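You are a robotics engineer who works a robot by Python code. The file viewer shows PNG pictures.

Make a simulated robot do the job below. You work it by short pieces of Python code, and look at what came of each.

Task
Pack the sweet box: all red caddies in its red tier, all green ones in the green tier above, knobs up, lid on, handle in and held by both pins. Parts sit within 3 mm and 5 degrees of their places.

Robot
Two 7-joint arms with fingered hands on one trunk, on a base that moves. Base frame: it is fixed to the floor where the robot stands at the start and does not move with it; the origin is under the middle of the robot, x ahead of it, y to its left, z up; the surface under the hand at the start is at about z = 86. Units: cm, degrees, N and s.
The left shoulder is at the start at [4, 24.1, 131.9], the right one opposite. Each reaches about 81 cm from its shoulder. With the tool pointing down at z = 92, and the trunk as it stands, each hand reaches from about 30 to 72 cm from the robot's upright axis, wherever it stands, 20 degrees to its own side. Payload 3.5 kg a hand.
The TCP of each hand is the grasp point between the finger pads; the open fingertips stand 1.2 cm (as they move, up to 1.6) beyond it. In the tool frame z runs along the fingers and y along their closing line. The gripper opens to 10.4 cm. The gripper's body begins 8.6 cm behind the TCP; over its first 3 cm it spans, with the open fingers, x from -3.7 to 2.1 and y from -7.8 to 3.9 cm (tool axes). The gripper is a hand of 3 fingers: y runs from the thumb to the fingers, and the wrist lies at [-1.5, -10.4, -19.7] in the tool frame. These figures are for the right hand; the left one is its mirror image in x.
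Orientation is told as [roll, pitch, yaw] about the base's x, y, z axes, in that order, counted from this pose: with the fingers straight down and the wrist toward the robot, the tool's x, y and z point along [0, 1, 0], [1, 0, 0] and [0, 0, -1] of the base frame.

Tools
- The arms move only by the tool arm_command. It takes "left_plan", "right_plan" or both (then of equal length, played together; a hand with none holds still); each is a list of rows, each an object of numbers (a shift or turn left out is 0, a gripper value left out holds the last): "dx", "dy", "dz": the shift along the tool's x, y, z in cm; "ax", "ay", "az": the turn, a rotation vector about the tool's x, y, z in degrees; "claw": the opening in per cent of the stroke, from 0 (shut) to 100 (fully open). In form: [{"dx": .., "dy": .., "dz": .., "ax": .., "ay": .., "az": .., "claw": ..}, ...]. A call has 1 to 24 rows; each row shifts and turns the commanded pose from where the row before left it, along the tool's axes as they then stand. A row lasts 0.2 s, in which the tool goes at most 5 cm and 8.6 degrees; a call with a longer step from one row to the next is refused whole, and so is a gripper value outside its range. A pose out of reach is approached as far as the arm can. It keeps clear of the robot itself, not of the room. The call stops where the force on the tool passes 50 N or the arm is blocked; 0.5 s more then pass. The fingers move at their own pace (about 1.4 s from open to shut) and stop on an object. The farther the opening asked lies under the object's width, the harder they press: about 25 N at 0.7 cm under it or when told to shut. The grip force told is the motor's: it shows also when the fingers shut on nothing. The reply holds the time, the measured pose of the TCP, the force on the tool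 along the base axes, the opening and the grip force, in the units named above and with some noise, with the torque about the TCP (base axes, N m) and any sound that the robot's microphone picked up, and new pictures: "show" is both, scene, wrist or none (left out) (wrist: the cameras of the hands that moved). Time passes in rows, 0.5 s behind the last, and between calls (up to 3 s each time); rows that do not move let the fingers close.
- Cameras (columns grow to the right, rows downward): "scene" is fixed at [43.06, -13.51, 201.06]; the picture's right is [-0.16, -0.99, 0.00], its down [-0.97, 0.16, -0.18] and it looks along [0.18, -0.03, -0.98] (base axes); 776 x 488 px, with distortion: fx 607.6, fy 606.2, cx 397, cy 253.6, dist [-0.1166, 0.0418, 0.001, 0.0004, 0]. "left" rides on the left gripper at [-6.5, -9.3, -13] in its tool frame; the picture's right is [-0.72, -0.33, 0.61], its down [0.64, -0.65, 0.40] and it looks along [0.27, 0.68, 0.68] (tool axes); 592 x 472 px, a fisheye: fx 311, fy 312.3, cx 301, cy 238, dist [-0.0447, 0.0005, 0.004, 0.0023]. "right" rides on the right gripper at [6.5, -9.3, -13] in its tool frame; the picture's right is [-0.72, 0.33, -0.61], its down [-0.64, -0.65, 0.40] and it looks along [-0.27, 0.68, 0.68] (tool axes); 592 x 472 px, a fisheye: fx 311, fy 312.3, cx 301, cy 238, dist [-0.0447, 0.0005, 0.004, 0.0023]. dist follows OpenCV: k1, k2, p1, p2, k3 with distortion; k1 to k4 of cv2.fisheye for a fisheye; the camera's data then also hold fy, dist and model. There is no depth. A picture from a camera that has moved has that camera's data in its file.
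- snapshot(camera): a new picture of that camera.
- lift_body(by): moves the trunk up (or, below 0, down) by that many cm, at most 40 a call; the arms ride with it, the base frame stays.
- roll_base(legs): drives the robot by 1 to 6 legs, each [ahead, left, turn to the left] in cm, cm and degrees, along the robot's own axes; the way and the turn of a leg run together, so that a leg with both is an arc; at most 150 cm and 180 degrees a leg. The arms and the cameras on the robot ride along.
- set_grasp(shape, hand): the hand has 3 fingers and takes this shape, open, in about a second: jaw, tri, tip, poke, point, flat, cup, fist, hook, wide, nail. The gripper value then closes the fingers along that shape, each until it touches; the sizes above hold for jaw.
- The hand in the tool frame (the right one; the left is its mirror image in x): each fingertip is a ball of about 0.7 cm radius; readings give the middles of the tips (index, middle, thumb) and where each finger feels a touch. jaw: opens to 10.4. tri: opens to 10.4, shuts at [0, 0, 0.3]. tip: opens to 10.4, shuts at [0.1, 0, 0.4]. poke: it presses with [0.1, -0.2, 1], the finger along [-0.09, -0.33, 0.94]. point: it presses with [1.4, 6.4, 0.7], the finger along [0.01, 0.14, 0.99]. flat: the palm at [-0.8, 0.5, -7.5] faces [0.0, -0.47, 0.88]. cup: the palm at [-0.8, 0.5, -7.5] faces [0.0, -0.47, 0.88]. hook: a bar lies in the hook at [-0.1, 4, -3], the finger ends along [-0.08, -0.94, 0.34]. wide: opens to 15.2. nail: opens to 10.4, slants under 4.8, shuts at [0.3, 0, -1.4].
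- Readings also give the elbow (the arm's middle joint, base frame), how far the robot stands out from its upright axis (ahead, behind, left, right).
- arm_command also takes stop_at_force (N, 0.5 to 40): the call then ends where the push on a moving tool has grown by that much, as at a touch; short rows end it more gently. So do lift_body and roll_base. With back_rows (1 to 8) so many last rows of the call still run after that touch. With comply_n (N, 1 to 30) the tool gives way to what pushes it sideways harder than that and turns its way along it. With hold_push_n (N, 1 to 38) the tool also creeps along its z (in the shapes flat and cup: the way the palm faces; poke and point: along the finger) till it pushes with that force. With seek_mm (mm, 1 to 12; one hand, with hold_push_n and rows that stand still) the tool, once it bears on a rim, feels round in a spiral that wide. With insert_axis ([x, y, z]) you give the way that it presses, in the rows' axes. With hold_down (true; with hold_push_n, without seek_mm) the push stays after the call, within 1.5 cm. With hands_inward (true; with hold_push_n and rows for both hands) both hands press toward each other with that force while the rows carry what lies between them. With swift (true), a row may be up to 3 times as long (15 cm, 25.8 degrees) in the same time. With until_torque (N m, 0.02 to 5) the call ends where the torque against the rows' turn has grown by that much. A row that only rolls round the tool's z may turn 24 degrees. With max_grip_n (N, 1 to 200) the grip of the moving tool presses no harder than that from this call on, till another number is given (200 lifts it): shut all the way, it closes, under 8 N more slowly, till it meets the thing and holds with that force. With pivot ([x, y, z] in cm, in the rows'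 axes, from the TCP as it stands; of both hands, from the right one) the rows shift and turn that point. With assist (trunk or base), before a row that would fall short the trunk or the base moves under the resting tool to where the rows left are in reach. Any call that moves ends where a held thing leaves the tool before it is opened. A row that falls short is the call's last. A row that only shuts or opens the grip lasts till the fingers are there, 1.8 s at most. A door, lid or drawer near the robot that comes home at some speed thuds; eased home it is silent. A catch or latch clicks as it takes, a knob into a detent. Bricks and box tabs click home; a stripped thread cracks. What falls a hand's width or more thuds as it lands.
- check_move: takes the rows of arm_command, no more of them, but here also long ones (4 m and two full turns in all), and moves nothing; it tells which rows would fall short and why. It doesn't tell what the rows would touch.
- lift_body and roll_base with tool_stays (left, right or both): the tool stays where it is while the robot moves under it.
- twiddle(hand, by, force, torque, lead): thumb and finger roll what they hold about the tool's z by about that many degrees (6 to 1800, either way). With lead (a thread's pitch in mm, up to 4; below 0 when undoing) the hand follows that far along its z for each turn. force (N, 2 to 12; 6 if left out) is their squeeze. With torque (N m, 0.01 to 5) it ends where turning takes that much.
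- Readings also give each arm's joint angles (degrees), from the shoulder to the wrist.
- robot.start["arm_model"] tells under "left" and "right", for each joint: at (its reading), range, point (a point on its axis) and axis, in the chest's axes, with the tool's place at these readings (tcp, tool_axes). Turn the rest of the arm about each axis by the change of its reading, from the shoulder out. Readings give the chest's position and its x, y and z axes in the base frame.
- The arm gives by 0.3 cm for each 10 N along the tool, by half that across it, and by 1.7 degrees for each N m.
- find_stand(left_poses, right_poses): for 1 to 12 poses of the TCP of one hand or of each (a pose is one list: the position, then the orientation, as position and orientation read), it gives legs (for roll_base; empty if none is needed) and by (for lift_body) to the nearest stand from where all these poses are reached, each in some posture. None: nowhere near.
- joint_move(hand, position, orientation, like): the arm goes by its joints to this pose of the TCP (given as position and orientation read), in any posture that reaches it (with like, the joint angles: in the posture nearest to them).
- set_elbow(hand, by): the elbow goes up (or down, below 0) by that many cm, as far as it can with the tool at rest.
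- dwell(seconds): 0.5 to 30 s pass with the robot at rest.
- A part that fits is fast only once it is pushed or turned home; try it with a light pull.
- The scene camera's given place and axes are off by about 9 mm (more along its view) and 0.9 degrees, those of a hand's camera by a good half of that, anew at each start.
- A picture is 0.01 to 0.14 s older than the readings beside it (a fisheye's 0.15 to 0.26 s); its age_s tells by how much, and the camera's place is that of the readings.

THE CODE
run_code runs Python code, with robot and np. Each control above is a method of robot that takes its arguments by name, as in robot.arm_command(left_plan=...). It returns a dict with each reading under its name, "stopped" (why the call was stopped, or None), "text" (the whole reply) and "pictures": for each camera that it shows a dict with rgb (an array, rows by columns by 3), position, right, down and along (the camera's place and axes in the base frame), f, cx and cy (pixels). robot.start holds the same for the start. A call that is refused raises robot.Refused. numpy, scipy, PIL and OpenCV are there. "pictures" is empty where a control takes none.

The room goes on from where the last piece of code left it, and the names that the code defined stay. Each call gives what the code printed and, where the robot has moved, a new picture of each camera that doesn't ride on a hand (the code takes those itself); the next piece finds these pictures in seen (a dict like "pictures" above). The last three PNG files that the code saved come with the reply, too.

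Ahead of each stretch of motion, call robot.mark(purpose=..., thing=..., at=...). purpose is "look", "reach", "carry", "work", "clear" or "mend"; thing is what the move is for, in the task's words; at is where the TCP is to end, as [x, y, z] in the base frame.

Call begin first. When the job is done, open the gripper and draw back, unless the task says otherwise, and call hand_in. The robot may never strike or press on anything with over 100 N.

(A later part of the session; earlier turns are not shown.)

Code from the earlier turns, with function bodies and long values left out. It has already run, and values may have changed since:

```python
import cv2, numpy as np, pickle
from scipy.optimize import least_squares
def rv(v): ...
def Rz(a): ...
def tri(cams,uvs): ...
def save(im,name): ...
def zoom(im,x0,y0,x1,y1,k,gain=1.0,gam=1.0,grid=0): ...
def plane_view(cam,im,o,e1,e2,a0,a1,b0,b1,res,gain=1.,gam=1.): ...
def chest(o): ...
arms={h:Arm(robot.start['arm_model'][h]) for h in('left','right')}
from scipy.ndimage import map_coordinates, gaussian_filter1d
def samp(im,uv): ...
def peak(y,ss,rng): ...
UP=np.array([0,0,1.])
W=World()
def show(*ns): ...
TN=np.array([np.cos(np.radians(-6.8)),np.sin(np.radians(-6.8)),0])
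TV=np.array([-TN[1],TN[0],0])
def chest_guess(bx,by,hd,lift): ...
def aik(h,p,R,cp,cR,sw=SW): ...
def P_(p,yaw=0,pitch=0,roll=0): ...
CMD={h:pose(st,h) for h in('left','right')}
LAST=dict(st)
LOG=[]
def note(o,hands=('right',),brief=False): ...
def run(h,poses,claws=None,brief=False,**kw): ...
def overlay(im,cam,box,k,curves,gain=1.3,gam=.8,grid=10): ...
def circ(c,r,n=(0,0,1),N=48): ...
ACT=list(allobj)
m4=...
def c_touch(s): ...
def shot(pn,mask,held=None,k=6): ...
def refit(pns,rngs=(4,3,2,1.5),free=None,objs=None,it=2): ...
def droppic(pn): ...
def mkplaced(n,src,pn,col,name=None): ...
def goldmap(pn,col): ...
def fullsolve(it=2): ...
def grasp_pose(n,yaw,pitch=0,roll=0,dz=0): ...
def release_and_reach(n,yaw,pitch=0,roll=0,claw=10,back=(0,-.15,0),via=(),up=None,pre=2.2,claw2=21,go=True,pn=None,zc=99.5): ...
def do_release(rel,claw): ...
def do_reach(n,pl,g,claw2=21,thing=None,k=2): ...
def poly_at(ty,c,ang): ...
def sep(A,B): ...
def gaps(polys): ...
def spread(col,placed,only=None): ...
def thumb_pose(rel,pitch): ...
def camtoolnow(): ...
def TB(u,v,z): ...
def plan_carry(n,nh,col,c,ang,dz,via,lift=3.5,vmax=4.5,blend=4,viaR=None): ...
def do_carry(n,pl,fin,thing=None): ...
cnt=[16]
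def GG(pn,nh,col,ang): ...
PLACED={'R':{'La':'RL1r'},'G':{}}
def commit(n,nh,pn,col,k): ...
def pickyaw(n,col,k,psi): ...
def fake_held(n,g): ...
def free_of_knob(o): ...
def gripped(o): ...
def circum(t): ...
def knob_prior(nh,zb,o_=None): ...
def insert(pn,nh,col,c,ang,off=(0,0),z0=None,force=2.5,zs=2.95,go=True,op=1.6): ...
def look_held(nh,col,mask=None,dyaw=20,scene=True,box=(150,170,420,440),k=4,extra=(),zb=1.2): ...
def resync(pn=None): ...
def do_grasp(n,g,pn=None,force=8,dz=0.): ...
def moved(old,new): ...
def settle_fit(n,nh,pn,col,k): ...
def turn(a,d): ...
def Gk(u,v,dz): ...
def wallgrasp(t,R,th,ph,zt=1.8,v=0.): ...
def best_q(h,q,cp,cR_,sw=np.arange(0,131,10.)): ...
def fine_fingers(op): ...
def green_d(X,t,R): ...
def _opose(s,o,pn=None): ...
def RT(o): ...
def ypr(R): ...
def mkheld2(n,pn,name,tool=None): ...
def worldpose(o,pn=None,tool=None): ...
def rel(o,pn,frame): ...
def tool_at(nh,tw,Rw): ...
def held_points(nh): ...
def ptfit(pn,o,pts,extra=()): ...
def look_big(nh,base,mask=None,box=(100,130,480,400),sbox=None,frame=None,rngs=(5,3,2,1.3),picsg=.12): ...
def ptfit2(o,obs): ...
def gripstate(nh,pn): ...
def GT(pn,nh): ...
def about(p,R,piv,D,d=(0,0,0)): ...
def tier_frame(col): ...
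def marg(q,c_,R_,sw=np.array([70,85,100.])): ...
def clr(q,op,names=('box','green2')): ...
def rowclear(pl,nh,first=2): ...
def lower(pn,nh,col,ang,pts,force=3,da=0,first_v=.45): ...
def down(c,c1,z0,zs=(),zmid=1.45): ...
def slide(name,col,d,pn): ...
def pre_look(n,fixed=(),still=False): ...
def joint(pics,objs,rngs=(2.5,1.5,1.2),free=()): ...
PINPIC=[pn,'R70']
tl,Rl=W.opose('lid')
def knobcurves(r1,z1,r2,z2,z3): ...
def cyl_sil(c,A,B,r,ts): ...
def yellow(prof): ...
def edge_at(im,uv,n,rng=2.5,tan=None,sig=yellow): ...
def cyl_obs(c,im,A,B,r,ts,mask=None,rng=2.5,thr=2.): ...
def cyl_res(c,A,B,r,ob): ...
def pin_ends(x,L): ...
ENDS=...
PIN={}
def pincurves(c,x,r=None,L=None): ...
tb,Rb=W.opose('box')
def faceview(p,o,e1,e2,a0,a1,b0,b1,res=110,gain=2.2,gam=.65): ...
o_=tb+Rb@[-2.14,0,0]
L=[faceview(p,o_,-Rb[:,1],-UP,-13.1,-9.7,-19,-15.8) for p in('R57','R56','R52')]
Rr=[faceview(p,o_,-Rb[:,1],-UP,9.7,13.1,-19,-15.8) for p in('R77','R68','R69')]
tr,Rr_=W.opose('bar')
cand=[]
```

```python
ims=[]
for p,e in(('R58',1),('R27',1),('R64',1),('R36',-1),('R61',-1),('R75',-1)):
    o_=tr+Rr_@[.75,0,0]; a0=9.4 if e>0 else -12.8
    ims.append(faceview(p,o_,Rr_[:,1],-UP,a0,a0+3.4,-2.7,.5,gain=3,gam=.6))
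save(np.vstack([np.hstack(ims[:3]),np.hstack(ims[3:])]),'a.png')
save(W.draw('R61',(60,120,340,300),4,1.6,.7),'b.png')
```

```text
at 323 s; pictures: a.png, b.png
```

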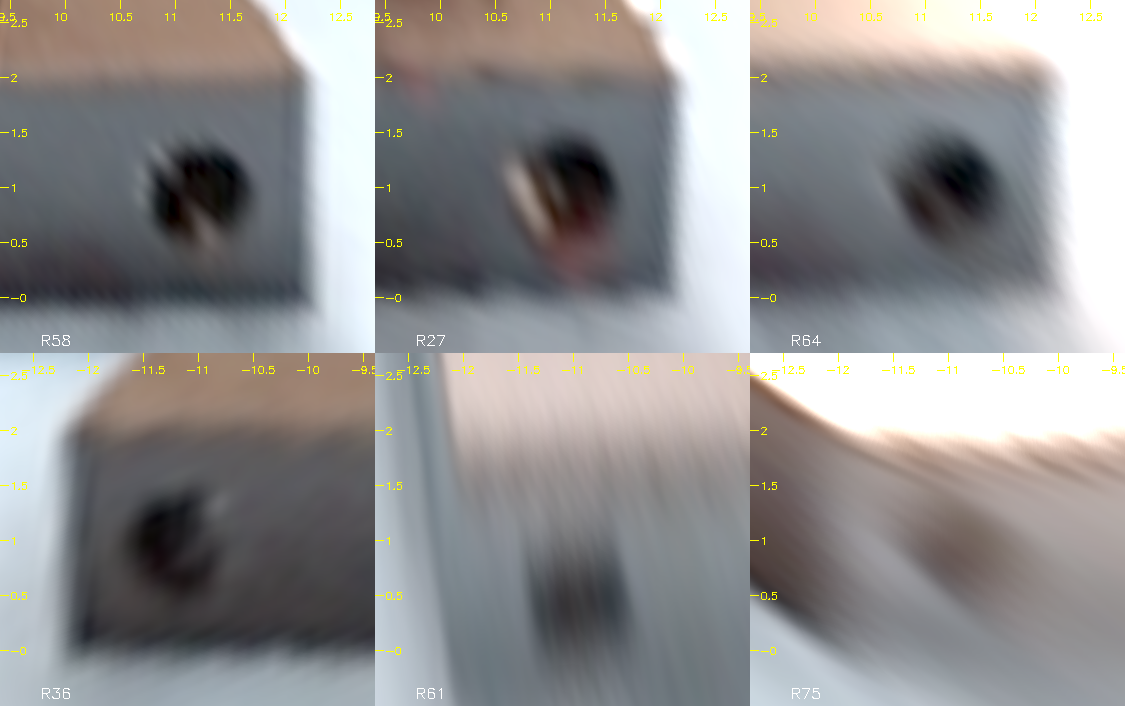

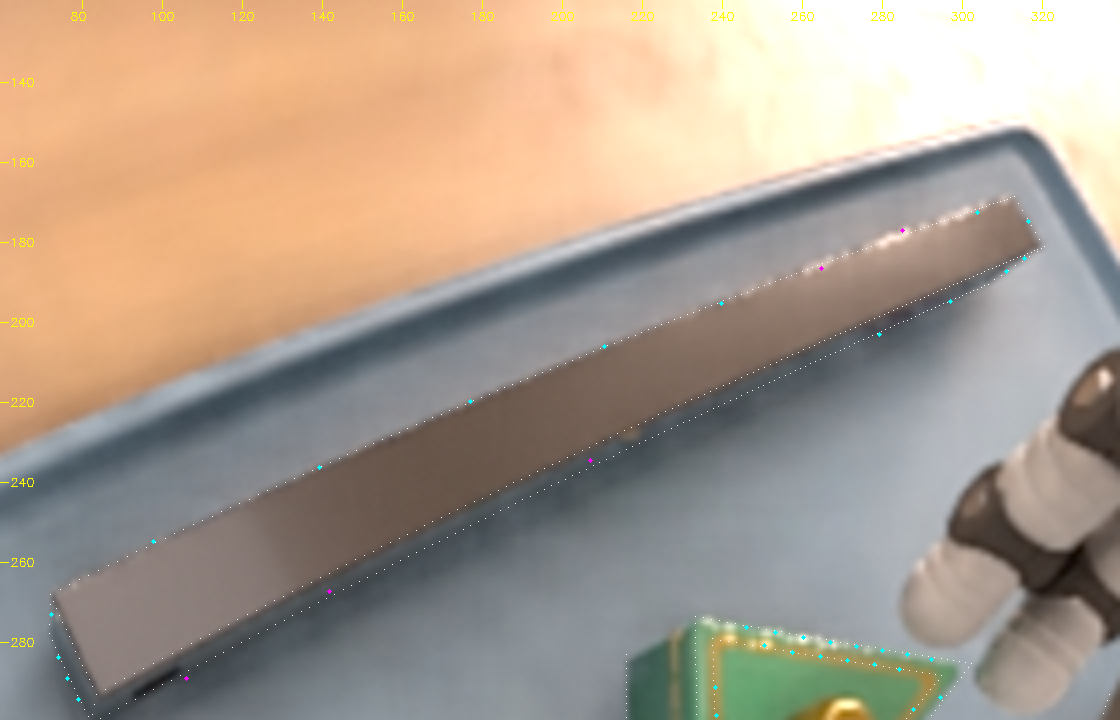

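```python
HZ=W.v['ztable'][0]+17.46; HV=11.10
SWS=np.array([55,70,85,100,115.])
def mg_best(q,c_,R_):
    r=aik('right',*q,c_,R_,SWS)
    if r is None: return -99
    Q,mg,E,w=r; ok=(Q[...,2]<0)&(Q[...,5]<0); m=np.where(ok,np.minimum(mg,Q[...,3]-15),-99).max(1); return m.max()
yb=W.v['pose:box'][3]
def lidposes(y): return [P_(tl+[0,0,2.4],y),P_(tl+[0,0,8],y),P_(TB(0,0,100),y+3),P_(TB(0,0,108.5),y+3)]
barposes=lambda: [P_(tr+[0,0,1.5],-8.7),P_(tr+[0,0,6],-8.7),P_(TB(0,0,104.3),yb),P_(TB(0,0,108),yb)]
def pinposes(sg,side=-1):
    out=[]
    for k in'AB': out+=[P_(PIN[k][:3]+[0,0,.3],-8.9+90*sg),P_(PIN[k][:3]+[0,0,4],-8.9+90*sg)]
    for v in(HV,-HV): out+=[P_(TB(side*u,v,HZ+.3),yb+90*sg) for u in(7.5,4)]
    return out
res=[]
for hd_ in(0,10,22,32,42,52):
  for u in(12.8,16.5):
    for v in(-9,-3,3,9,15,21):
      for lift in(-22,-14,-6):
        b=u*TN+v*TV; c_,R_=chest_guess(b[0],b[1],hd_,lift); f=lambda ps:min(mg_best(q,c_,R_) for q in ps)
        l=max((f(lidposes(y)),y) for y in(0,20,40))
        res.append((hd_,u,v,lift,round(l[0]),l[1],round(f(barposes())),round(f(pinposes(1))),round(f(pinposes(-1)))))
res=np.array(res)
print('all'); r=res[np.argsort(-np.minimum(np.minimum(res[:,4],res[:,6]),res[:,7:].max(1)))]; print(r[:8])
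print('lid+bar'); r=res[np.argsort(-np.minimum(res[:,4],res[:,6]))]; print(r[:8])
print('bar+pins'); r=res[np.argsort(-np.minimum(res[:,6],res[:,7:].max(1)))]; print(r[:8])
print('now',res[(res[:,0]==22)&(res[:,1]==12.8)&(res[:,2]==-3)])
```

```text
all
[[ 22.   16.5  15.   -6.    7.   40.    2.  -99.    1. ]
 [ 22.   12.8  15.  -14.    9.   40.   -1.  -99.   -3. ]
 [ 22.   12.8  21.   -6.    6.   20.    6.  -99.   -4. ]
 [ 10.   16.5  21.  -14.    8.   40.    8.  -99.   -5. ]
 [ 22.   12.8  21.  -22.    4.   40.   -6.  -99.   -6. ]
 [ 22.   12.8   9.  -14.    0.   20.    1.  -99.   -6. ]
 [ 10.   12.8  21.  -14.    4.    0.   14.  -99.   -7. ]
 [ 32.   12.8  15.   -6.    6.   40.   -7.  -99.    2. ]]
lid+bar
[[  0.   16.5  21.  -22.   14.    0.   14.  -99.  -11. ]
 [ 10.   12.8  21.  -22.   14.   40.   11.  -99.  -10. ]
 [ 10.   12.8  15.  -22.   12.   20.    8.  -99.  -14. ]
 [ 10.   16.5  21.  -14.    8.   40.    8.  -99.   -5. ]
 [ 10.   16.5  15.  -14.   14.    0.    6.  -99.   -8. ]
 [ 22.   12.8  21.   -6.    6.   20.    6.  -99.   -4. ]
 [ 10.   12.8  21.  -14.    4.    0.   14.  -99.   -7. ]
 [ 10.   16.5  21.  -22.    7.   40.    3.  -99.   -8. ]]
bar+pins
[[  0.   16.5   3.   -6.  -99.   40.    4.   12.  -99. ]
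 [ 22.   16.5  15.   -6.    7.   40.    2.  -99.    1. ]
 [ 22.   12.8  15.  -14.    9.   40.   -1.  -99.   -3. ]
 [ 32.   12.8   9.   -6.  -99.   40.   -4.  -99.   -4. ]
 [ 10.   16.5  21.   -6.  -99.   40.   11.  -99.   -4. ]
 [ 22.   12.8  15.   -6.  -99.   40.   10.  -99.   -4. ]
 [ 10.   16.5  15.   -6.  -99.   40.   14.  -99.   -4. ]
 [ 22.   12.8  21.   -6.    6.   20.    6.  -99.   -4. ]]
now [[ 22.   12.8  -3.  -22.  -99.   40.  -99.   18.  -99. ]
 [ 22.   12.8  -3.  -14.  -99.   40.  -99.   17.  -99. ]
 [ 22.   12.8  -3.   -6.  -99.   40.  -99.   16.  -99. ]]
at 323 s; pictures: none, as the robot has not moved
```

```python
print(LAST['left_joint angles'],arms['left'].rng.T)
def mg_left(q,c_,R_):
    r=aik('left',*q,c_,R_,SWS)
    if r is None: return -99
    Q,mg,E,w=r; return np.minimum(mg,Q[...,3]-15).max()
def mg_any(q,c_,R_):
    r=aik('right',*q,c_,R_,SWS)
    if r is None: return -99
    Q,mg,E,w=r; return np.minimum(mg,Q[...,3]-15).max()
res=[]
for hd_ in(-45,-35,-25,-15,-5):
  for u in(12.8,16.5):
    for v in(-9,-3,3,9,15):
      for lift in(-22,-14,-6):
        b=u*TN+v*TV; c_,R_=chest_guess(b[0],b[1],hd_,lift); f=lambda ps,m=mg_best:min(m(q,c_,R_) for q in ps)
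        l=max((f(lidposes(y),mg_left),y) for y in(-50,-30,-10))
        res.append((hd_,u,v,lift,round(l[0]),l[1],round(f(barposes())),round(f(pinposes(1))),round(f(pinposes(-1))),round(f(pinposes(1,1)))))
res=np.array(res)
print('all'); r=res[np.argsort(-np.minimum(np.minimum(res[:,4],res[:,6]),res[:,7:].max(1)))]; print(r[:14])
print('lid+bar'); r=res[np.argsort(-np.minimum(res[:,4],res[:,6]))]; print(r[:6])
print('bar+pins'); r=res[np.argsort(-np.minimum(res[:,6],res[:,7:].max(1)))]; print(r[:8])
```

```text
[48.9, 112.6, -22.7, 141.4, -95.2, 68.1, -119.5] [[ -66.  -23. -147.    2. -164. -115. -172.]
 [ 170.  147.  147.  144.  164.  115.  172.]]
all
[[-15.   16.5   3.  -14.    8.  -50.    0.  -13.  -99.  -99. ]
 [ -5.   16.5  15.  -14.    6.  -10.    9.  -99.  -19.  -99. ]
 [ -5.   16.5  15.  -22.   23.  -10.    4.  -99.  -20.  -99. ]
 [-45.   12.8  -9.  -22.   13.  -50.  -99.  -99.  -99.  -99. ]
 [-45.   12.8  -3.  -14.    6.  -50.  -99.  -99.  -99.  -99. ]
 [-45.   12.8  -3.   -6.    0.  -30.  -99.  -99.  -99.  -99. ]
 [-45.   12.8  -9.   -6.    7.  -30.  -99.  -99.  -99.  -99. ]
 [-45.   12.8  -9.  -14.    7.  -30.  -99.  -99.  -99.  -99. ]
 [-45.   12.8   3.   -6.    2.  -50.  -99.  -99.  -99.  -99. ]
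 [-45.   12.8   9.  -22.  -99.  -10.  -99.  -99.  -99.  -99. ]
 [-45.   12.8   9.  -14.  -99.  -10.  -33.  -99.  -99.  -99. ]
 [-45.   12.8   9.   -6.  -99.  -10.  -33.  -99.  -99.  -99. ]
 [-45.   12.8  15.  -22.  -99.  -10.  -18.  -99.  -99.  -99. ]
 [-45.   12.8  15.  -14.  -99.  -10.  -17.  -99.  -99.  -99. ]]
lid+bar
[[-15.   12.8  15.  -14.   17.  -10.   22.  -99.  -99.  -99. ]
 [-15.   12.8  15.  -22.   19.  -10.   16.  -99.  -99.  -99. ]
 [-15.   16.5  15.  -14.   14.  -10.   15.  -99.  -99.  -99. ]
 [-15.   16.5   9.   -6.   12.  -10.   12.  -99.  -99.  -99. ]
 [-15.   12.8   9.  -14.   14.  -10.   11.  -99.  -99.  -99. ]
 [-25.   12.8  15.   -6.   16.  -10.   10.  -99.  -99.  -99. ]]
bar+pins
[[ -5.   16.5   3.   -6.  -99.  -10.    7.    4.  -99.  -99. ]
 [ -5.   12.8   3.  -14.  -99.  -10.    3.    2.  -99.  -99. ]
 [-15.   16.5   3.  -14.    8.  -50.    0.  -13.  -99.  -99. ]
 [ -5.   16.5  15.  -14.    6.  -10.    9.  -99.  -19.  -99. ]
 [ -5.   16.5  15.  -22.   23.  -10.    4.  -99.  -20.  -99. ]
 [-45.   12.8  -3.  -14.    6.  -50.  -99.  -99.  -99.  -99. ]
 [-45.   12.8  -9.  -22.   13.  -50.  -99.  -99.  -99.  -99. ]
 [-45.   12.8  -9.  -14.    7.  -30.  -99.  -99.  -99.  -99. ]]
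at 323 s; pictures: none, as the robot has not moved
```

```python
def barposes2(roll): return [P_(tr+[0,0,1.5],-8.7,0,roll),P_(tr+[0,0,6],-8.7,0,roll),P_(TB(0,0,104.3),yb,0,roll),P_(TB(0,0,108),yb,0,roll)]
res=[]
for hd_ in(12,22,32,42):
  for u in(12.8,15,17):
    for v in(-3,1,5,9,13,17):
      for lift in(-20,-14):
        b=u*TN+v*TV; c_,R_=chest_guess(b[0],b[1],hd_,lift); f=lambda ps,m=mg_best:min(m(q,c_,R_) for q in ps)
        l=max((f(lidposes(y)),y) for y in(10,25,40,55))
        if l[0]>5: res.append((hd_,u,v,lift,round(l[0]),l[1],round(f(barposes2(0))),round(f(barposes2(15)))))
res=np.array(res); print(res[np.argsort(-res[:,4])][:25])
res=[]
for hd_ in(2,12,22):
  for u in(9,12.8,16.5):
    for v in(-6,-3,0,3):
      for lift in(-14,-8,-2):
        b=u*TN+v*TV; c_,R_=chest_guess(b[0],b[1],hd_,lift); f=lambda ps,m=mg_best:min(m(q,c_,R_) for q in ps)
        p_=f(pinposes(1))
        if p_>5: res.append((hd_,u,v,lift,round(p_),*[round(f(barposes2(r))) for r in(0,10,20)]))
res=np.array(res); print(res[np.argsort(-np.minimum(res[:,4],res[:,5:].max(1)))][:16])
```

```text
[[ 32.   15.   -3.  -20.   22.   10.  -99.  -99. ]
 [ 22.   17.    1.  -20.   21.   25.  -99.  -99. ]
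 [ 32.   17.   -3.  -20.   21.   10.  -99.  -99. ]
 [ 12.   17.    9.  -20.   18.   10.  -99.   -1. ]
 [ 32.   12.8   1.  -20.   18.   10.  -99.  -99. ]
 [ 22.   15.    5.  -20.   18.   10.  -99.  -99. ]
 [ 22.   17.    5.  -14.   17.   10.  -99.  -99. ]
 [ 32.   17.   -3.  -14.   17.   25.  -99.  -99. ]
 [ 32.   15.    1.  -14.   17.   10.  -99.  -99. ]
 [ 42.   12.8  -3.  -14.   17.   10.  -99.  -99. ]
 [ 22.   17.    5.  -20.   16.   55.  -99.  -99. ]
 [ 32.   15.    1.  -20.   15.   10.  -99.  -99. ]
 [ 42.   15.   -3.  -14.   15.   10.  -99.  -99. ]
 [ 42.   12.8  -3.  -20.   15.   55.  -99.  -99. ]
 [ 12.   17.   13.  -20.   15.   55.    0.   -1. ]
 [ 12.   15.   13.  -20.   15.   40.    2.    3. ]
 [ 22.   12.8  13.  -20.   14.   55.   -7.   -8. ]
 [ 22.   12.8   9.  -20.   14.   40.  -99.   -9. ]
 [ 22.   15.    9.  -20.   14.   55.  -99.  -13. ]
 [ 32.   17.    1.  -14.   14.   10.  -99.  -99. ]
 [ 42.   17.   -3.  -14.   13.   10.  -99.  -99. ]
 [ 32.   17.    1.  -20.   13.   10.  -99.  -99. ]
 [ 42.   15.   -3.  -20.   13.   10.  -99.  -99. ]
 [ 32.   12.8   5.  -20.   13.   55.  -99.  -22. ]
 [ 12.   12.8  17.  -20.   13.   25.    9.    8. ]]
[[ 12.   12.8   0.   -2.   10.  -14.   11.   -9. ]
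 [ 12.   12.8  -3.   -2.   12.    7.    9.   -2. ]
 [ 12.    9.   -3.   -8.   12.    4.    6.    9. ]
 [ 12.    9.    0.   -8.    8.    6.    8.   12. ]
 [ 12.    9.    3.  -14.    7.    1.    4.    9. ]
 [  2.   16.5   3.   -8.   15.  -99.    3.    7. ]
 [  2.   16.5   0.   -2.    6.    8.   10.   14. ]
 [  2.   12.8   3.  -14.   14.  -99.    2.    6. ]
 [ 22.    9.   -3.   -8.   12.  -99.    2.    6. ]
 [ 22.   12.8   3.   -8.    6.  -99.    3.    9. ]
 [ 12.    9.    0.  -14.   20.  -99.    1.    5. ]
 [  2.   16.5   0.   -8.    8.  -99.    0.    4. ]
 [ 22.   12.8   0.   -8.   15.  -99.  -99.    4. ]
 [ 22.   16.5   3.   -8.    6.  -99.  -99.    4. ]
 [ 12.   12.8   3.  -14.   21.  -99.  -99.    3. ]
 [ 22.    9.   -6.   -8.   15.  -99.  -99.    3. ]]
at 323 s; pictures: none, as the robot has not moved
```

```python
SW2=np.arange(20,131,10.)
def det(q,c_,R_):
    r=aik('right',*q,c_,R_,SW2)
    if r is None: return 'none'
    Q,mg,E,w=r; i,j=np.unravel_index(np.argmax(mg),mg.shape); return '%d@%d %s'%(mg[i,j],SW2[i],Q[i,j].round().astype(int))
for st_ in((22,12.8,-3),(12,11,-2),(5,13,0)):
  b=st_[1]*TN+st_[2]*TV
  for lift in(-14,-4):
    c_,R_=chest_guess(b[0],b[1],st_[0],lift)
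    for roll in(0,20):
        print(st_,lift,roll,*[det(q,c_,R_) for q in barposes2(roll)],sep=' | ')
    print('   pins',*[det(q,c_,R_).split(' [')[0] for q in pinposes(1)])
```

```text
(22, 12.8, -3) | -14 | 0 | none | none | 30@120 [ 128   11 -111   98   81  -85  111] | 30@130 [ 138    9 -117   96  -89   79  -72]
(22, 12.8, -3) | -14 | 20 | none | none | 30@110 [ 122   25 -106  113 -116   77  -53] | 32@110 [ 126   25 -103  112 -110   79  -57]
   pins 30@130 27@130 34@130 31@130 34@90 34@90 17@50 24@60
(22, 12.8, -3) | -4 | 0 | 6@20 [-23  -3  35 138  12 -76   3] | none | 31@110 [ 105   11 -110   92   64  -84  112] | 31@120 [ 115    9 -116   92 -106   79  -68]
(22, 12.8, -3) | -4 | 20 | 13@20 [-18  -7  52 130  40 -78  -7] | 6@20 [-17  -4  54 137  41 -86  -1] | 37@100 [  98   24 -104  106   46  -76  125] | 36@100 [ 102   25 -101  107   51  -78  123]
   pins 27@80 33@130 26@90 20@130 32@90 31@90 23@50 30@50
(12, 11, -2) | -14 | 0 | none | none | 25@110 [ 118    2 -101   85 -107   87  -80] | 25@110 [ 122    2  -98   83 -104   89  -84]
(12, 11, -2) | -14 | 20 | 2@20 [  -6   10   43  141 -137   96 -168] | none | 37@110 [ 119   14 -104  101 -115   71  -62] | 37@110 [ 123   15 -101  100 -110   73  -66]
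   pins 43@130 40@120 36@130 33@130 20@100 19@90 30@60 38@70
(12, 11, -2) | -4 | 0 | 13@20 [-14  10  19 130   9 -78  11] | 7@20 [-10  12  21 137  11 -89  12] | 24@90 [  91    1  -93   78 -130   89  -85] | 24@100 [ 101    1  -98   79 -119   87  -84]
(12, 11, -2) | -4 | 20 | 19@20 [-13   6  34 124  36 -75   3] | 13@20 [-11   9  36 131  37 -83   8] | 37@90 [ 90  14 -94  94  44 -75 111] | 37@90 [ 93  15 -91  95  48 -77 109]
   pins 45@120 45@120 35@130 34@120 18@90 14@90 36@60 44@70
(5, 13, 0) | -14 | 0 | none | none | 19@100 [ 112   -3  -92   85 -114   93  -84] | 19@100 [ 115   -4  -89   82 -111   95  -87]
(5, 13, 0) | -14 | 20 | 4@20 [ -4  13  36 140  43 -96  12] | 0@20 [   2   19   38  144 -133  104 -160] | 32@100 [ 111    9  -94  101 -120   78  -67] | 32@100 [ 115    9  -91   99 -115   80  -70]
   pins 44@130 40@130 34@130 32@130 14@100 12@100 30@60 38@70
(5, 13, 0) | -4 | 0 | 14@20 [-11  12  14 129  10 -78  10] | 8@20 [ -8  14  15 135  12 -89  11] | 18@90 [  91   -4  -93   78 -130   89  -86] | 18@90 [  95   -4  -90   79 -127   92  -88]
(5, 13, 0) | -4 | 20 | 21@20 [-11   9  28 123  36 -75   2] | 14@20 [ -9  11  30 129  37 -84   7] | 31@80 [ 83   9 -86  94  39 -79 104] | 31@90 [  93    9  -91   95 -132   77  -72]
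   pins 43@120 39@110 28@120 31@120 12@90 8@90 37@60 45@70
at 323 s; pictures: none, as the robot has not moved
```

```python
SWS=np.array([45,60,75,90,105,120.])
res=[]
for hd_ in(-8,2,12,22):
  for u in(1,4,7,10):
    for v in(-3,1,5,9):
      for lift in(-20,-14,-8):
        b=u*TN+v*TV; c_,R_=chest_guess(b[0],b[1],hd_,lift); f=lambda ps,m=mg_any:min(m(q,c_,R_) for q in ps)
        p_=f(pinposes(1))
        if p_>5: res.append((hd_,u,v,lift,round(p_),*[round(f(barposes2(r))) for r in(0,10,20)]))
res=np.array(res); print(res[np.argsort(-np.minimum(res[:,4],res[:,5:].max(1)))][:16])
res=[]
for hd_ in(-8,0,8,16):
  for u in(12.8,15,17):
    for v in(13,17,21,25,29):
      for lift in(-20,-14):
        b=u*TN+v*TV; c_,R_=chest_guess(b[0],b[1],hd_,lift); f=lambda ps,m=mg_any:min(m(q,c_,R_) for q in ps)
        l=max((f(lidposes(y)),y) for y in(0,15,30,45))
        if l[0]>5: res.append((hd_,u,v,lift,round(l[0]),l[1],round(f(barposes2(0))),round(f(barposes2(15)))))
res=np.array(res); print(res[np.argsort(-np.minimum(res[:,4],res[:,6:].max(1)))][:12])
```

```text
[[ 12  10   1  -8  12   4   7  12]
 [ 12   7   1 -14  12   3   6  10]
 [ 22  10   1  -8  10   0   4  10]
 [ 22   1  -3 -20  12   4   7  10]
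 [ 22   7  -3  -8  20   3   5   9]
 [ 22   4  -3 -14  22   2   4   8]
 [  2  10   5 -20   9   1   4   8]
 [ 12  10  -3  -8  13   2   4   8]
 [ 12   7  -3  -8   7   8  10  13]
 [ 22   7   1 -14   7 -99   3   8]
 [ 12   4  -3 -20   6   2   4   7]
 [ 12   7  -3 -14  12   1   3   6]
 [ 12  10   5 -20   7 -99   1   6]
 [  2  10   1 -14   6   3   5   9]
 [ 22   7   1 -20  10 -99   0   5]
 [ 12   7   1 -20  16 -99   2   5]]
[[  8.   12.8  21.  -20.   14.   30.   17.   11. ]
 [ -8.   17.   29.  -20.   13.   15.   16.   12. ]
 [  0.   15.   25.  -20.   13.   30.   16.   11. ]
 [  0.   12.8  29.  -20.   13.   15.   16.   13. ]
 [  0.   17.   21.  -20.   13.   30.   14.   11. ]
 [  8.   15.   21.  -20.   13.   45.   13.    7. ]
 [ 16.   12.8  17.  -20.   13.   45.   13.    7. ]
 [  0.   17.   25.  -20.   13.   45.   12.    7. ]
 [ 16.   12.8  13.  -20.   15.    0.    6.   12. ]
 [  0.   15.   29.  -20.   12.   30.   12.    8. ]
 [  8.   15.   17.  -20.   14.    0.    9.   11. ]
 [  8.   15.   21.  -14.   11.   30.   12.    6. ]]
at 323 s; pictures: none, as the robot has not moved
```

```python
for st_ in((8,15,21,-14),(10,15.5,20,-14),(6,16,22,-14),(8,12.8,21,-20)):
    b=st_[1]*TN+st_[2]*TV; c_,R_=chest_guess(b[0],b[1],st_[0],st_[3]); print(st_)
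    for y in(10,25,40): print('  lid',y,*[det(q,c_,R_) for q in lidposes(y)],sep=' | ')
    print('  bar',*[det(q,c_,R_) for q in barposes2(0)],sep=' | ')
```

```text
(8, 15, 21, -14)
  lid | 10 | 32@90 [ 91  10 -91  36  68 -49  33] | 35@90 [ 96  12 -90  41  69 -55  34] | 8@70 [  78   43  -61  135 -129  102 -108] | 13@80 [ 102   45  -69  131 -110   99 -105]
  lid | 25 | 28@50 [ 81   7 -51  31  49 -55   0] | 34@80 [ 93  12 -80  37  74 -54   9] | 9@60 [  66   43  -47  134 -128   98 -130] | 14@70 [  91   46  -56  130 -109   97 -124]
  lid | 40 | none | 15@20 [  88    0  -20   18 -142   63  150] | 12@50 [  57   39  -34  131 -123   97 -152] | 16@60 [  80   44  -43  127 -106   96 -144]
  bar | 21@40 [-20  28  63 122  55 -86 -11] | 19@40 [-20  33  68 125  59 -92  -6] | 12@90 [ 107   40  -84  132 -114  102  -81] | 14@100 [ 123   40  -93  130 -104   95  -80]
(10, 15.5, 20, -14)
  lid | 10 | 37@90 [ 91  14 -91  44  64 -51  39] | 39@90 [ 96  16 -90  48  66 -56  39] | 7@70 [  77   44  -61  137 -130  104 -106] | 11@80 [ 102   45  -68  132 -110  101 -102]
  lid | 25 | 38@80 [ 87  15 -80  40  70 -49  13] | 40@90 [ 96  17 -90  44  79 -51  16] | 7@50 [  57   36  -37  136   47 -107   46] | 12@70 [  90   46  -55  132 -109   98 -121]
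  lid | 40 | 24@20 [ 78   3 -20  27  36 -61 -27] | 31@40 [ 84   9 -39  34  52 -65 -19] | 10@50 [  56   40  -33  133 -123   99 -149] | 14@60 [  80   45  -43  129 -106   97 -141]
  bar | 19@30 [-13  21  69 125  51 -94 -17] | 16@40 [-22  30  72 127  60 -93  -6] | 10@90 [ 107   41  -84  133 -114  104  -78] | 13@100 [ 123   41  -93  131 -104   97  -78]
(6, 16, 22, -14)
  lid | 10 | 32@90 [ 91  10 -91  40  66 -50  35] | 34@90 [ 96  12 -91  44  68 -55  35] | 7@70 [  78   42  -62  136 -129  102 -108] | 12@80 [ 102   44  -68  132 -110   99 -104]
  lid | 25 | 33@90 [ 91  10 -91  35  82 -45   9] | 35@90 [ 96  13 -90  40  82 -51  11] | 8@50 [  58   35  -38  135 -132  106 -136] | 13@70 [  91   45  -56  131 -109   96 -124]
  lid | 40 | none | 24@30 [ 85   2 -30  26  45 -65 -25] | 11@50 [  57   38  -35  132 -122   97 -152] | 16@60 [  81   43  -44  128 -105   96 -144]
  bar | 22@40 [-19  29  62 122  55 -86 -12] | 19@40 [-19  34  67 124  60 -92  -7] | 10@90 [ 107   40  -83  133 -114  102  -81] | 13@100 [ 123   40  -92  131 -104   95  -80]
(8, 12.8, 21, -20)
  lid | 10 | 34@90 [100  12 -90  40  70 -55  32] | 34@90 [105  12 -90  40  73 -60  30] | 11@80 [ 101   46  -70  132 -114   97 -105] | 19@90 [ 125   46  -80  124  -97   93 -107]
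  lid | 25 | 32@60 [ 91  10 -60  35  58 -59   4] | 32@60 [ 97  10 -59  35  60 -65   4] | 12@70 [  89   48  -56  131 -113   94 -125] | 20@80 [ 115   49  -68  123  -96   90 -125]
  lid | 40 | none | none | 15@60 [  78   45  -43  128 -109   94 -146] | 23@70 [ 104   48  -56  120  -93   90 -143]
  bar | 20@40 [-17  36  69 124  61 -94  -5] | 19@50 [-29  45  77 124  70 -90   3] | 16@100 [ 129   41  -92  127 -101   95  -84] | 20@110 [ 144   40 -102  123  -92   88  -87]
at 323 s; pictures: none, as the robot has not moved
```

```python
import inspect
resync('R77')
p0,R0_=CMD['right']
for op in (0.64,1.2,1.5,1.8): print(op,clr((p0,R0_),op),[clr((p0+[0,0,dz],R0_),op).round(2) for dz in (.5,1,2,4,6,8,10,12)])
print([ (l['right_opening'],l['clock']) for l in LOG[-14:]])
print(chest(LAST), TN,TV)
```

```text
resync [-0.11 -0.06  0.08]
0.64 [-0.16  0.29] [array([-0.1 ,  0.57]), array([0.07, 0.81]), array([0.32, 1.34]), array([0.97, 2.6 ]), array([1.66, 4.33]), array([2.52, 6.21]), array([3.65, 8.14]), array([ 4.85, 10.09])]
1.2 [-0.16  0.08] [array([-0.1 ,  0.37]), array([0.07, 0.61]), array([0.27, 1.15]), array([0.88, 2.46]), array([1.48, 4.23]), array([2.27, 6.13]), array([3.43, 8.08]), array([ 4.64, 10.04])]
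1.5 [-0.16 -0.03] [array([-0.1 ,  0.25]), array([0.07, 0.5 ]), array([0.24, 1.04]), array([0.8 , 2.38]), array([1.39, 4.18]), array([2.14, 6.1 ]), array([3.3 , 8.05]), array([ 4.53, 10.02])]
1.8 [-0.16 -0.14] [array([-0.1 ,  0.13]), array([0.07, 0.4 ]), array([0.22, 0.92]), array([0.72, 2.31]), array([1.3 , 4.14]), array([2.01, 6.06]), array([3.18, 8.02]), array([4.42, 9.99])]
[(0.61, 293.6), (0.52, 297.9), (0.52, 298.4), (0.51, 303.0), (0.78, 303.5), (0.81, 303.9), (1.84, 305.4), (2.12, 309.6), (2.12, 310.1), (0.76, 312.4), (0.59, 316.9), (0.59, 317.4), (0.64, 322.1), (0.64, 322.6)]
(array([ 17.41,  -2.53, 118.54]), array([[ 0.92, -0.38,  0.13],
       [ 0.37,  0.93,  0.05],
       [-0.14, -0.  ,  0.99]])) [ 0.99 -0.12  0.  ] [0.12 0.99 0.  ]
(bx, by, hd, lift)
at 323 s; pictures: none, as the robot has not moved
```

```python
p0,R0_=np.array([69.08,4.73,97.03]),CMD['right'][1]
CMD['right']=(p0,R0_)
o=do_release([None,(p0,R0_)],14.5)
print(o['right_touch'],free_of_knob(o),o['right_opening'])
if free_of_knob(o):
    robot.mark(purpose='clear',thing='caddy knob',at=[float(p0[0]),float(p0[1]),109.0])
    pl=[(p0+[0,0,dz],R0_) for dz in (.5,1.4,3,5.5,8.3,10.6,12)]
    o=run('right',pl,[14.5,14.5,14.5,16,20,26,32])
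```

```text
right t 323.7 pos [69.1   4.73 97.04] ori [-2.3, -2.0, 53.3] err [0.02 0.   0.01] [0.06 0.01 0.03] F [0.4, 0.4, -0.3] T [0.01, 0.01, 0.01] open 1.58 grip 0.0
   q [97.0, 43.0, -91.7, 105.5, 63.2, -56.7, 38.8] elbow [57.59, -32.19, 117.61] tips [[1.01, 1.28, 0.44], [-0.79, 1.45, 0.37], [-0.01, -1.56, 0.25]]
    left_mean force : [0.04, 0.31, 0.12]
    right_mean force : [0.09, 0.08, 0.41]
    right_touch : [None, None, [0.3, -1.8, 1.23]]
    right joints allow a turn about the tool's z of : [170.0, -120.0]
[None, None, [0.3, -1.8, 1.23]] True 1.58
right t 325.6 pos [ 68.97   4.35 109.34] ori [-2.3, -2.0, 53.3] err [-0.11 -0.38  0.31] [0.06 0.01 0.03] F [-0.3, 0.8, -0.5] T [-0.04, 0.0, -0.02] open 3.2 grip 0.1
   q [108.3, 41.7, -84.4, 102.3, 78.0, -67.9, 32.3] elbow [57.24, -31.64, 123.23] tips [[0.87, 2.46, 0.39], [-0.77, 2.35, 0.42], [-0.03, -2.37, 0.28]]
    right joints allow a turn about the tool's z of : [150.0, -110.0]
at 326 s; pictures: scene
```

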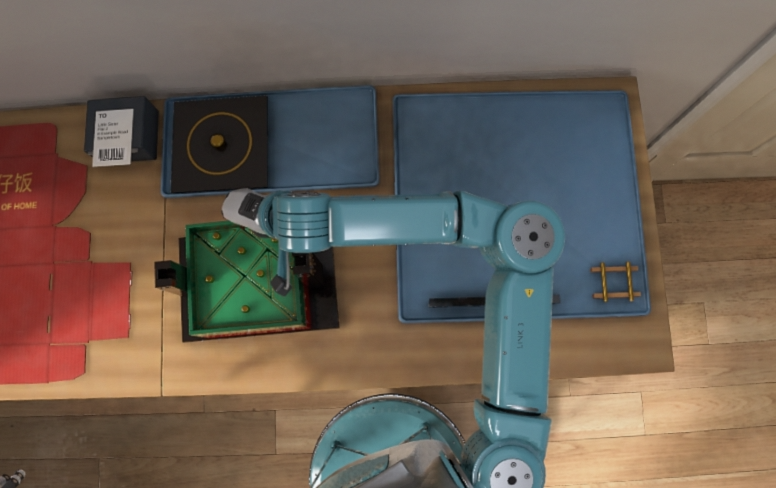

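```python
o=robot.dwell(seconds=.5); note(o,brief=True)
cnt[0]+=1; pn='R%d'%cnt[0]; shot(pn,m4)
refit([pn],(4,3,2,1.3),free=['pic:'+pn],objs=ACT)
show('pic:'+pn)
save(W.draw(pn,(0,0,592,472),2,1.3,.75),'a.png')
from PIL import Image
Image.fromarray(np.clip(W.pic[pn]['p']['rgb'],0,255).astype(np.uint8)).resize((1184,944),Image.LANCZOS).save('b.png')
```

```text
right t 326.1 pos [ 68.96   4.36 109.35] ori [-2.3, -2.0, 53.3] err [-0.12 -0.37  0.32] [0.06 0.01 0.03] F [-0.1, -0.4, -0.3] T [0.0, 0.04, 0.01] open 3.25 grip 0.0
    left_mean force : [0.06, 0.2, -0.02]
    right_mean force : [0.2, 0.17, 0.02]
pic:R78 [-0.1  -0.01  0.1   0.03  0.07  0.05] +- [0.01 0.02 0.01 0.03 0.02 0.03]
at 326 s; pictures: scene, a.png, b.png
```

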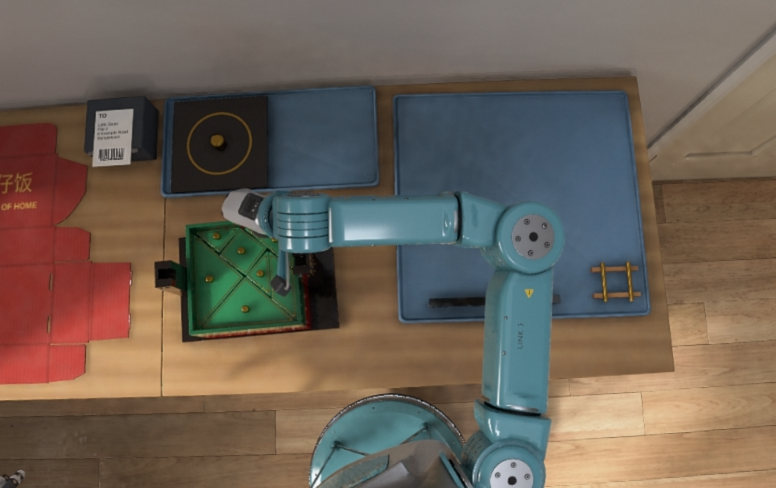

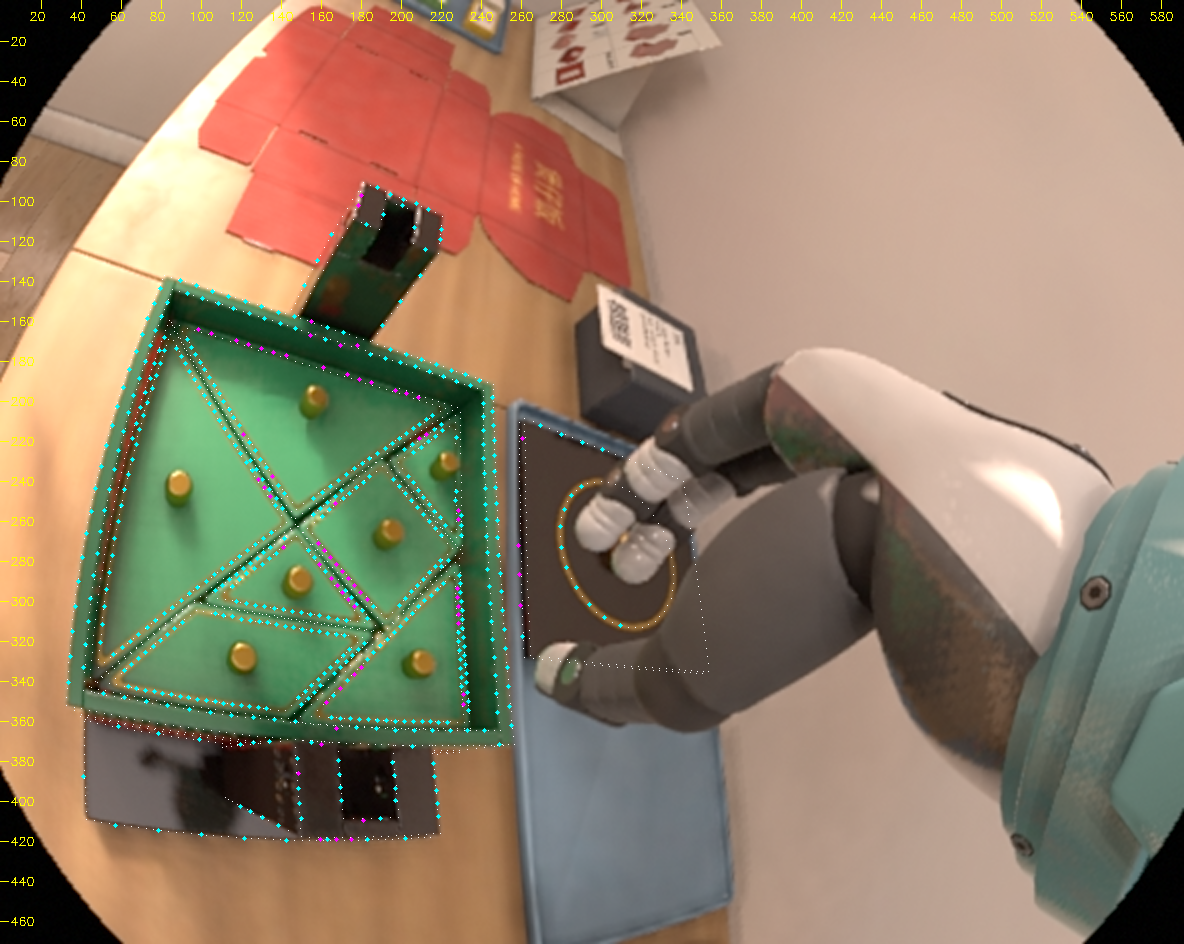

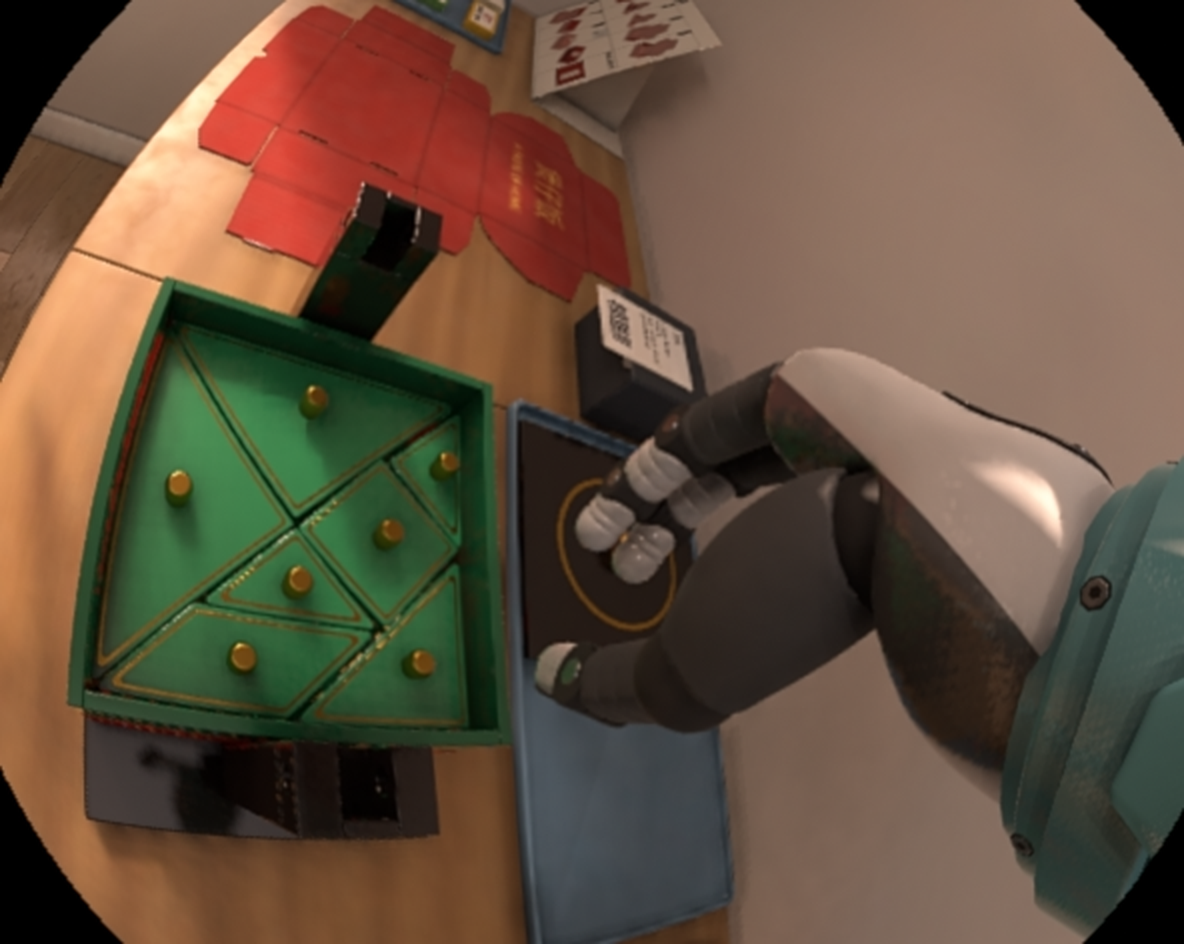

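```python
G=[v for v in PLACED['G'].values()]
print(G,[ (p,W.pic[p]['objs']) for p in ['R77','R76','R75']])
m=joint(['R77','R78'],G)
Image.fromarray(np.clip(W.pic[pn]['p']['rgb'][0:80,240:380],0,255).astype(np.uint8)).resize((1120,640),Image.LANCZOS).save('b.png')
```

```text
['GL1p', 'GL2p', 'GS2p', 'GSqp', 'GS1p', 'GPp', 'GMp'] [('R77', ['box', 'lid', 'bar', 'green2', 'GL1p', 'GL2p', 'GS2p', 'GSqp', 'GS1p', 'GPp', 'GMp']), ('R76', ['box', 'lid', 'bar', 'green2', 'GL1p', 'GL2p', 'GS2p', 'GSqp', 'GS1p', 'GPp', 'GMh76']), ('R75', ['GM', 'bar', 'box', 'green2'])]
La GL1p dev [-0.14  0.18] 0.23 deg -0.1 [0.01 0.01]
Lb GL2p dev [-0.01  0.09] 0.09 deg -0.8 [0.   0.01]
Se GS2p dev [-0.03  0.03] 0.04 deg 0.1 [0.01 0.01]
Q GSqp dev [-0.11  0.16] 0.19 deg 3.1 [0.01 0.01]
Sc GS1p dev [-0.02  0.05] 0.05 deg -0.2 [0.01 0.  ]
P GPp dev [-0.15  0.16] 0.22 deg -0.2 [0.01 0.  ]
M GMp dev [-0.12  0.09] 0.15 deg 0.7 [0.01 0.01]
at 326 s; pictures: b.png
```

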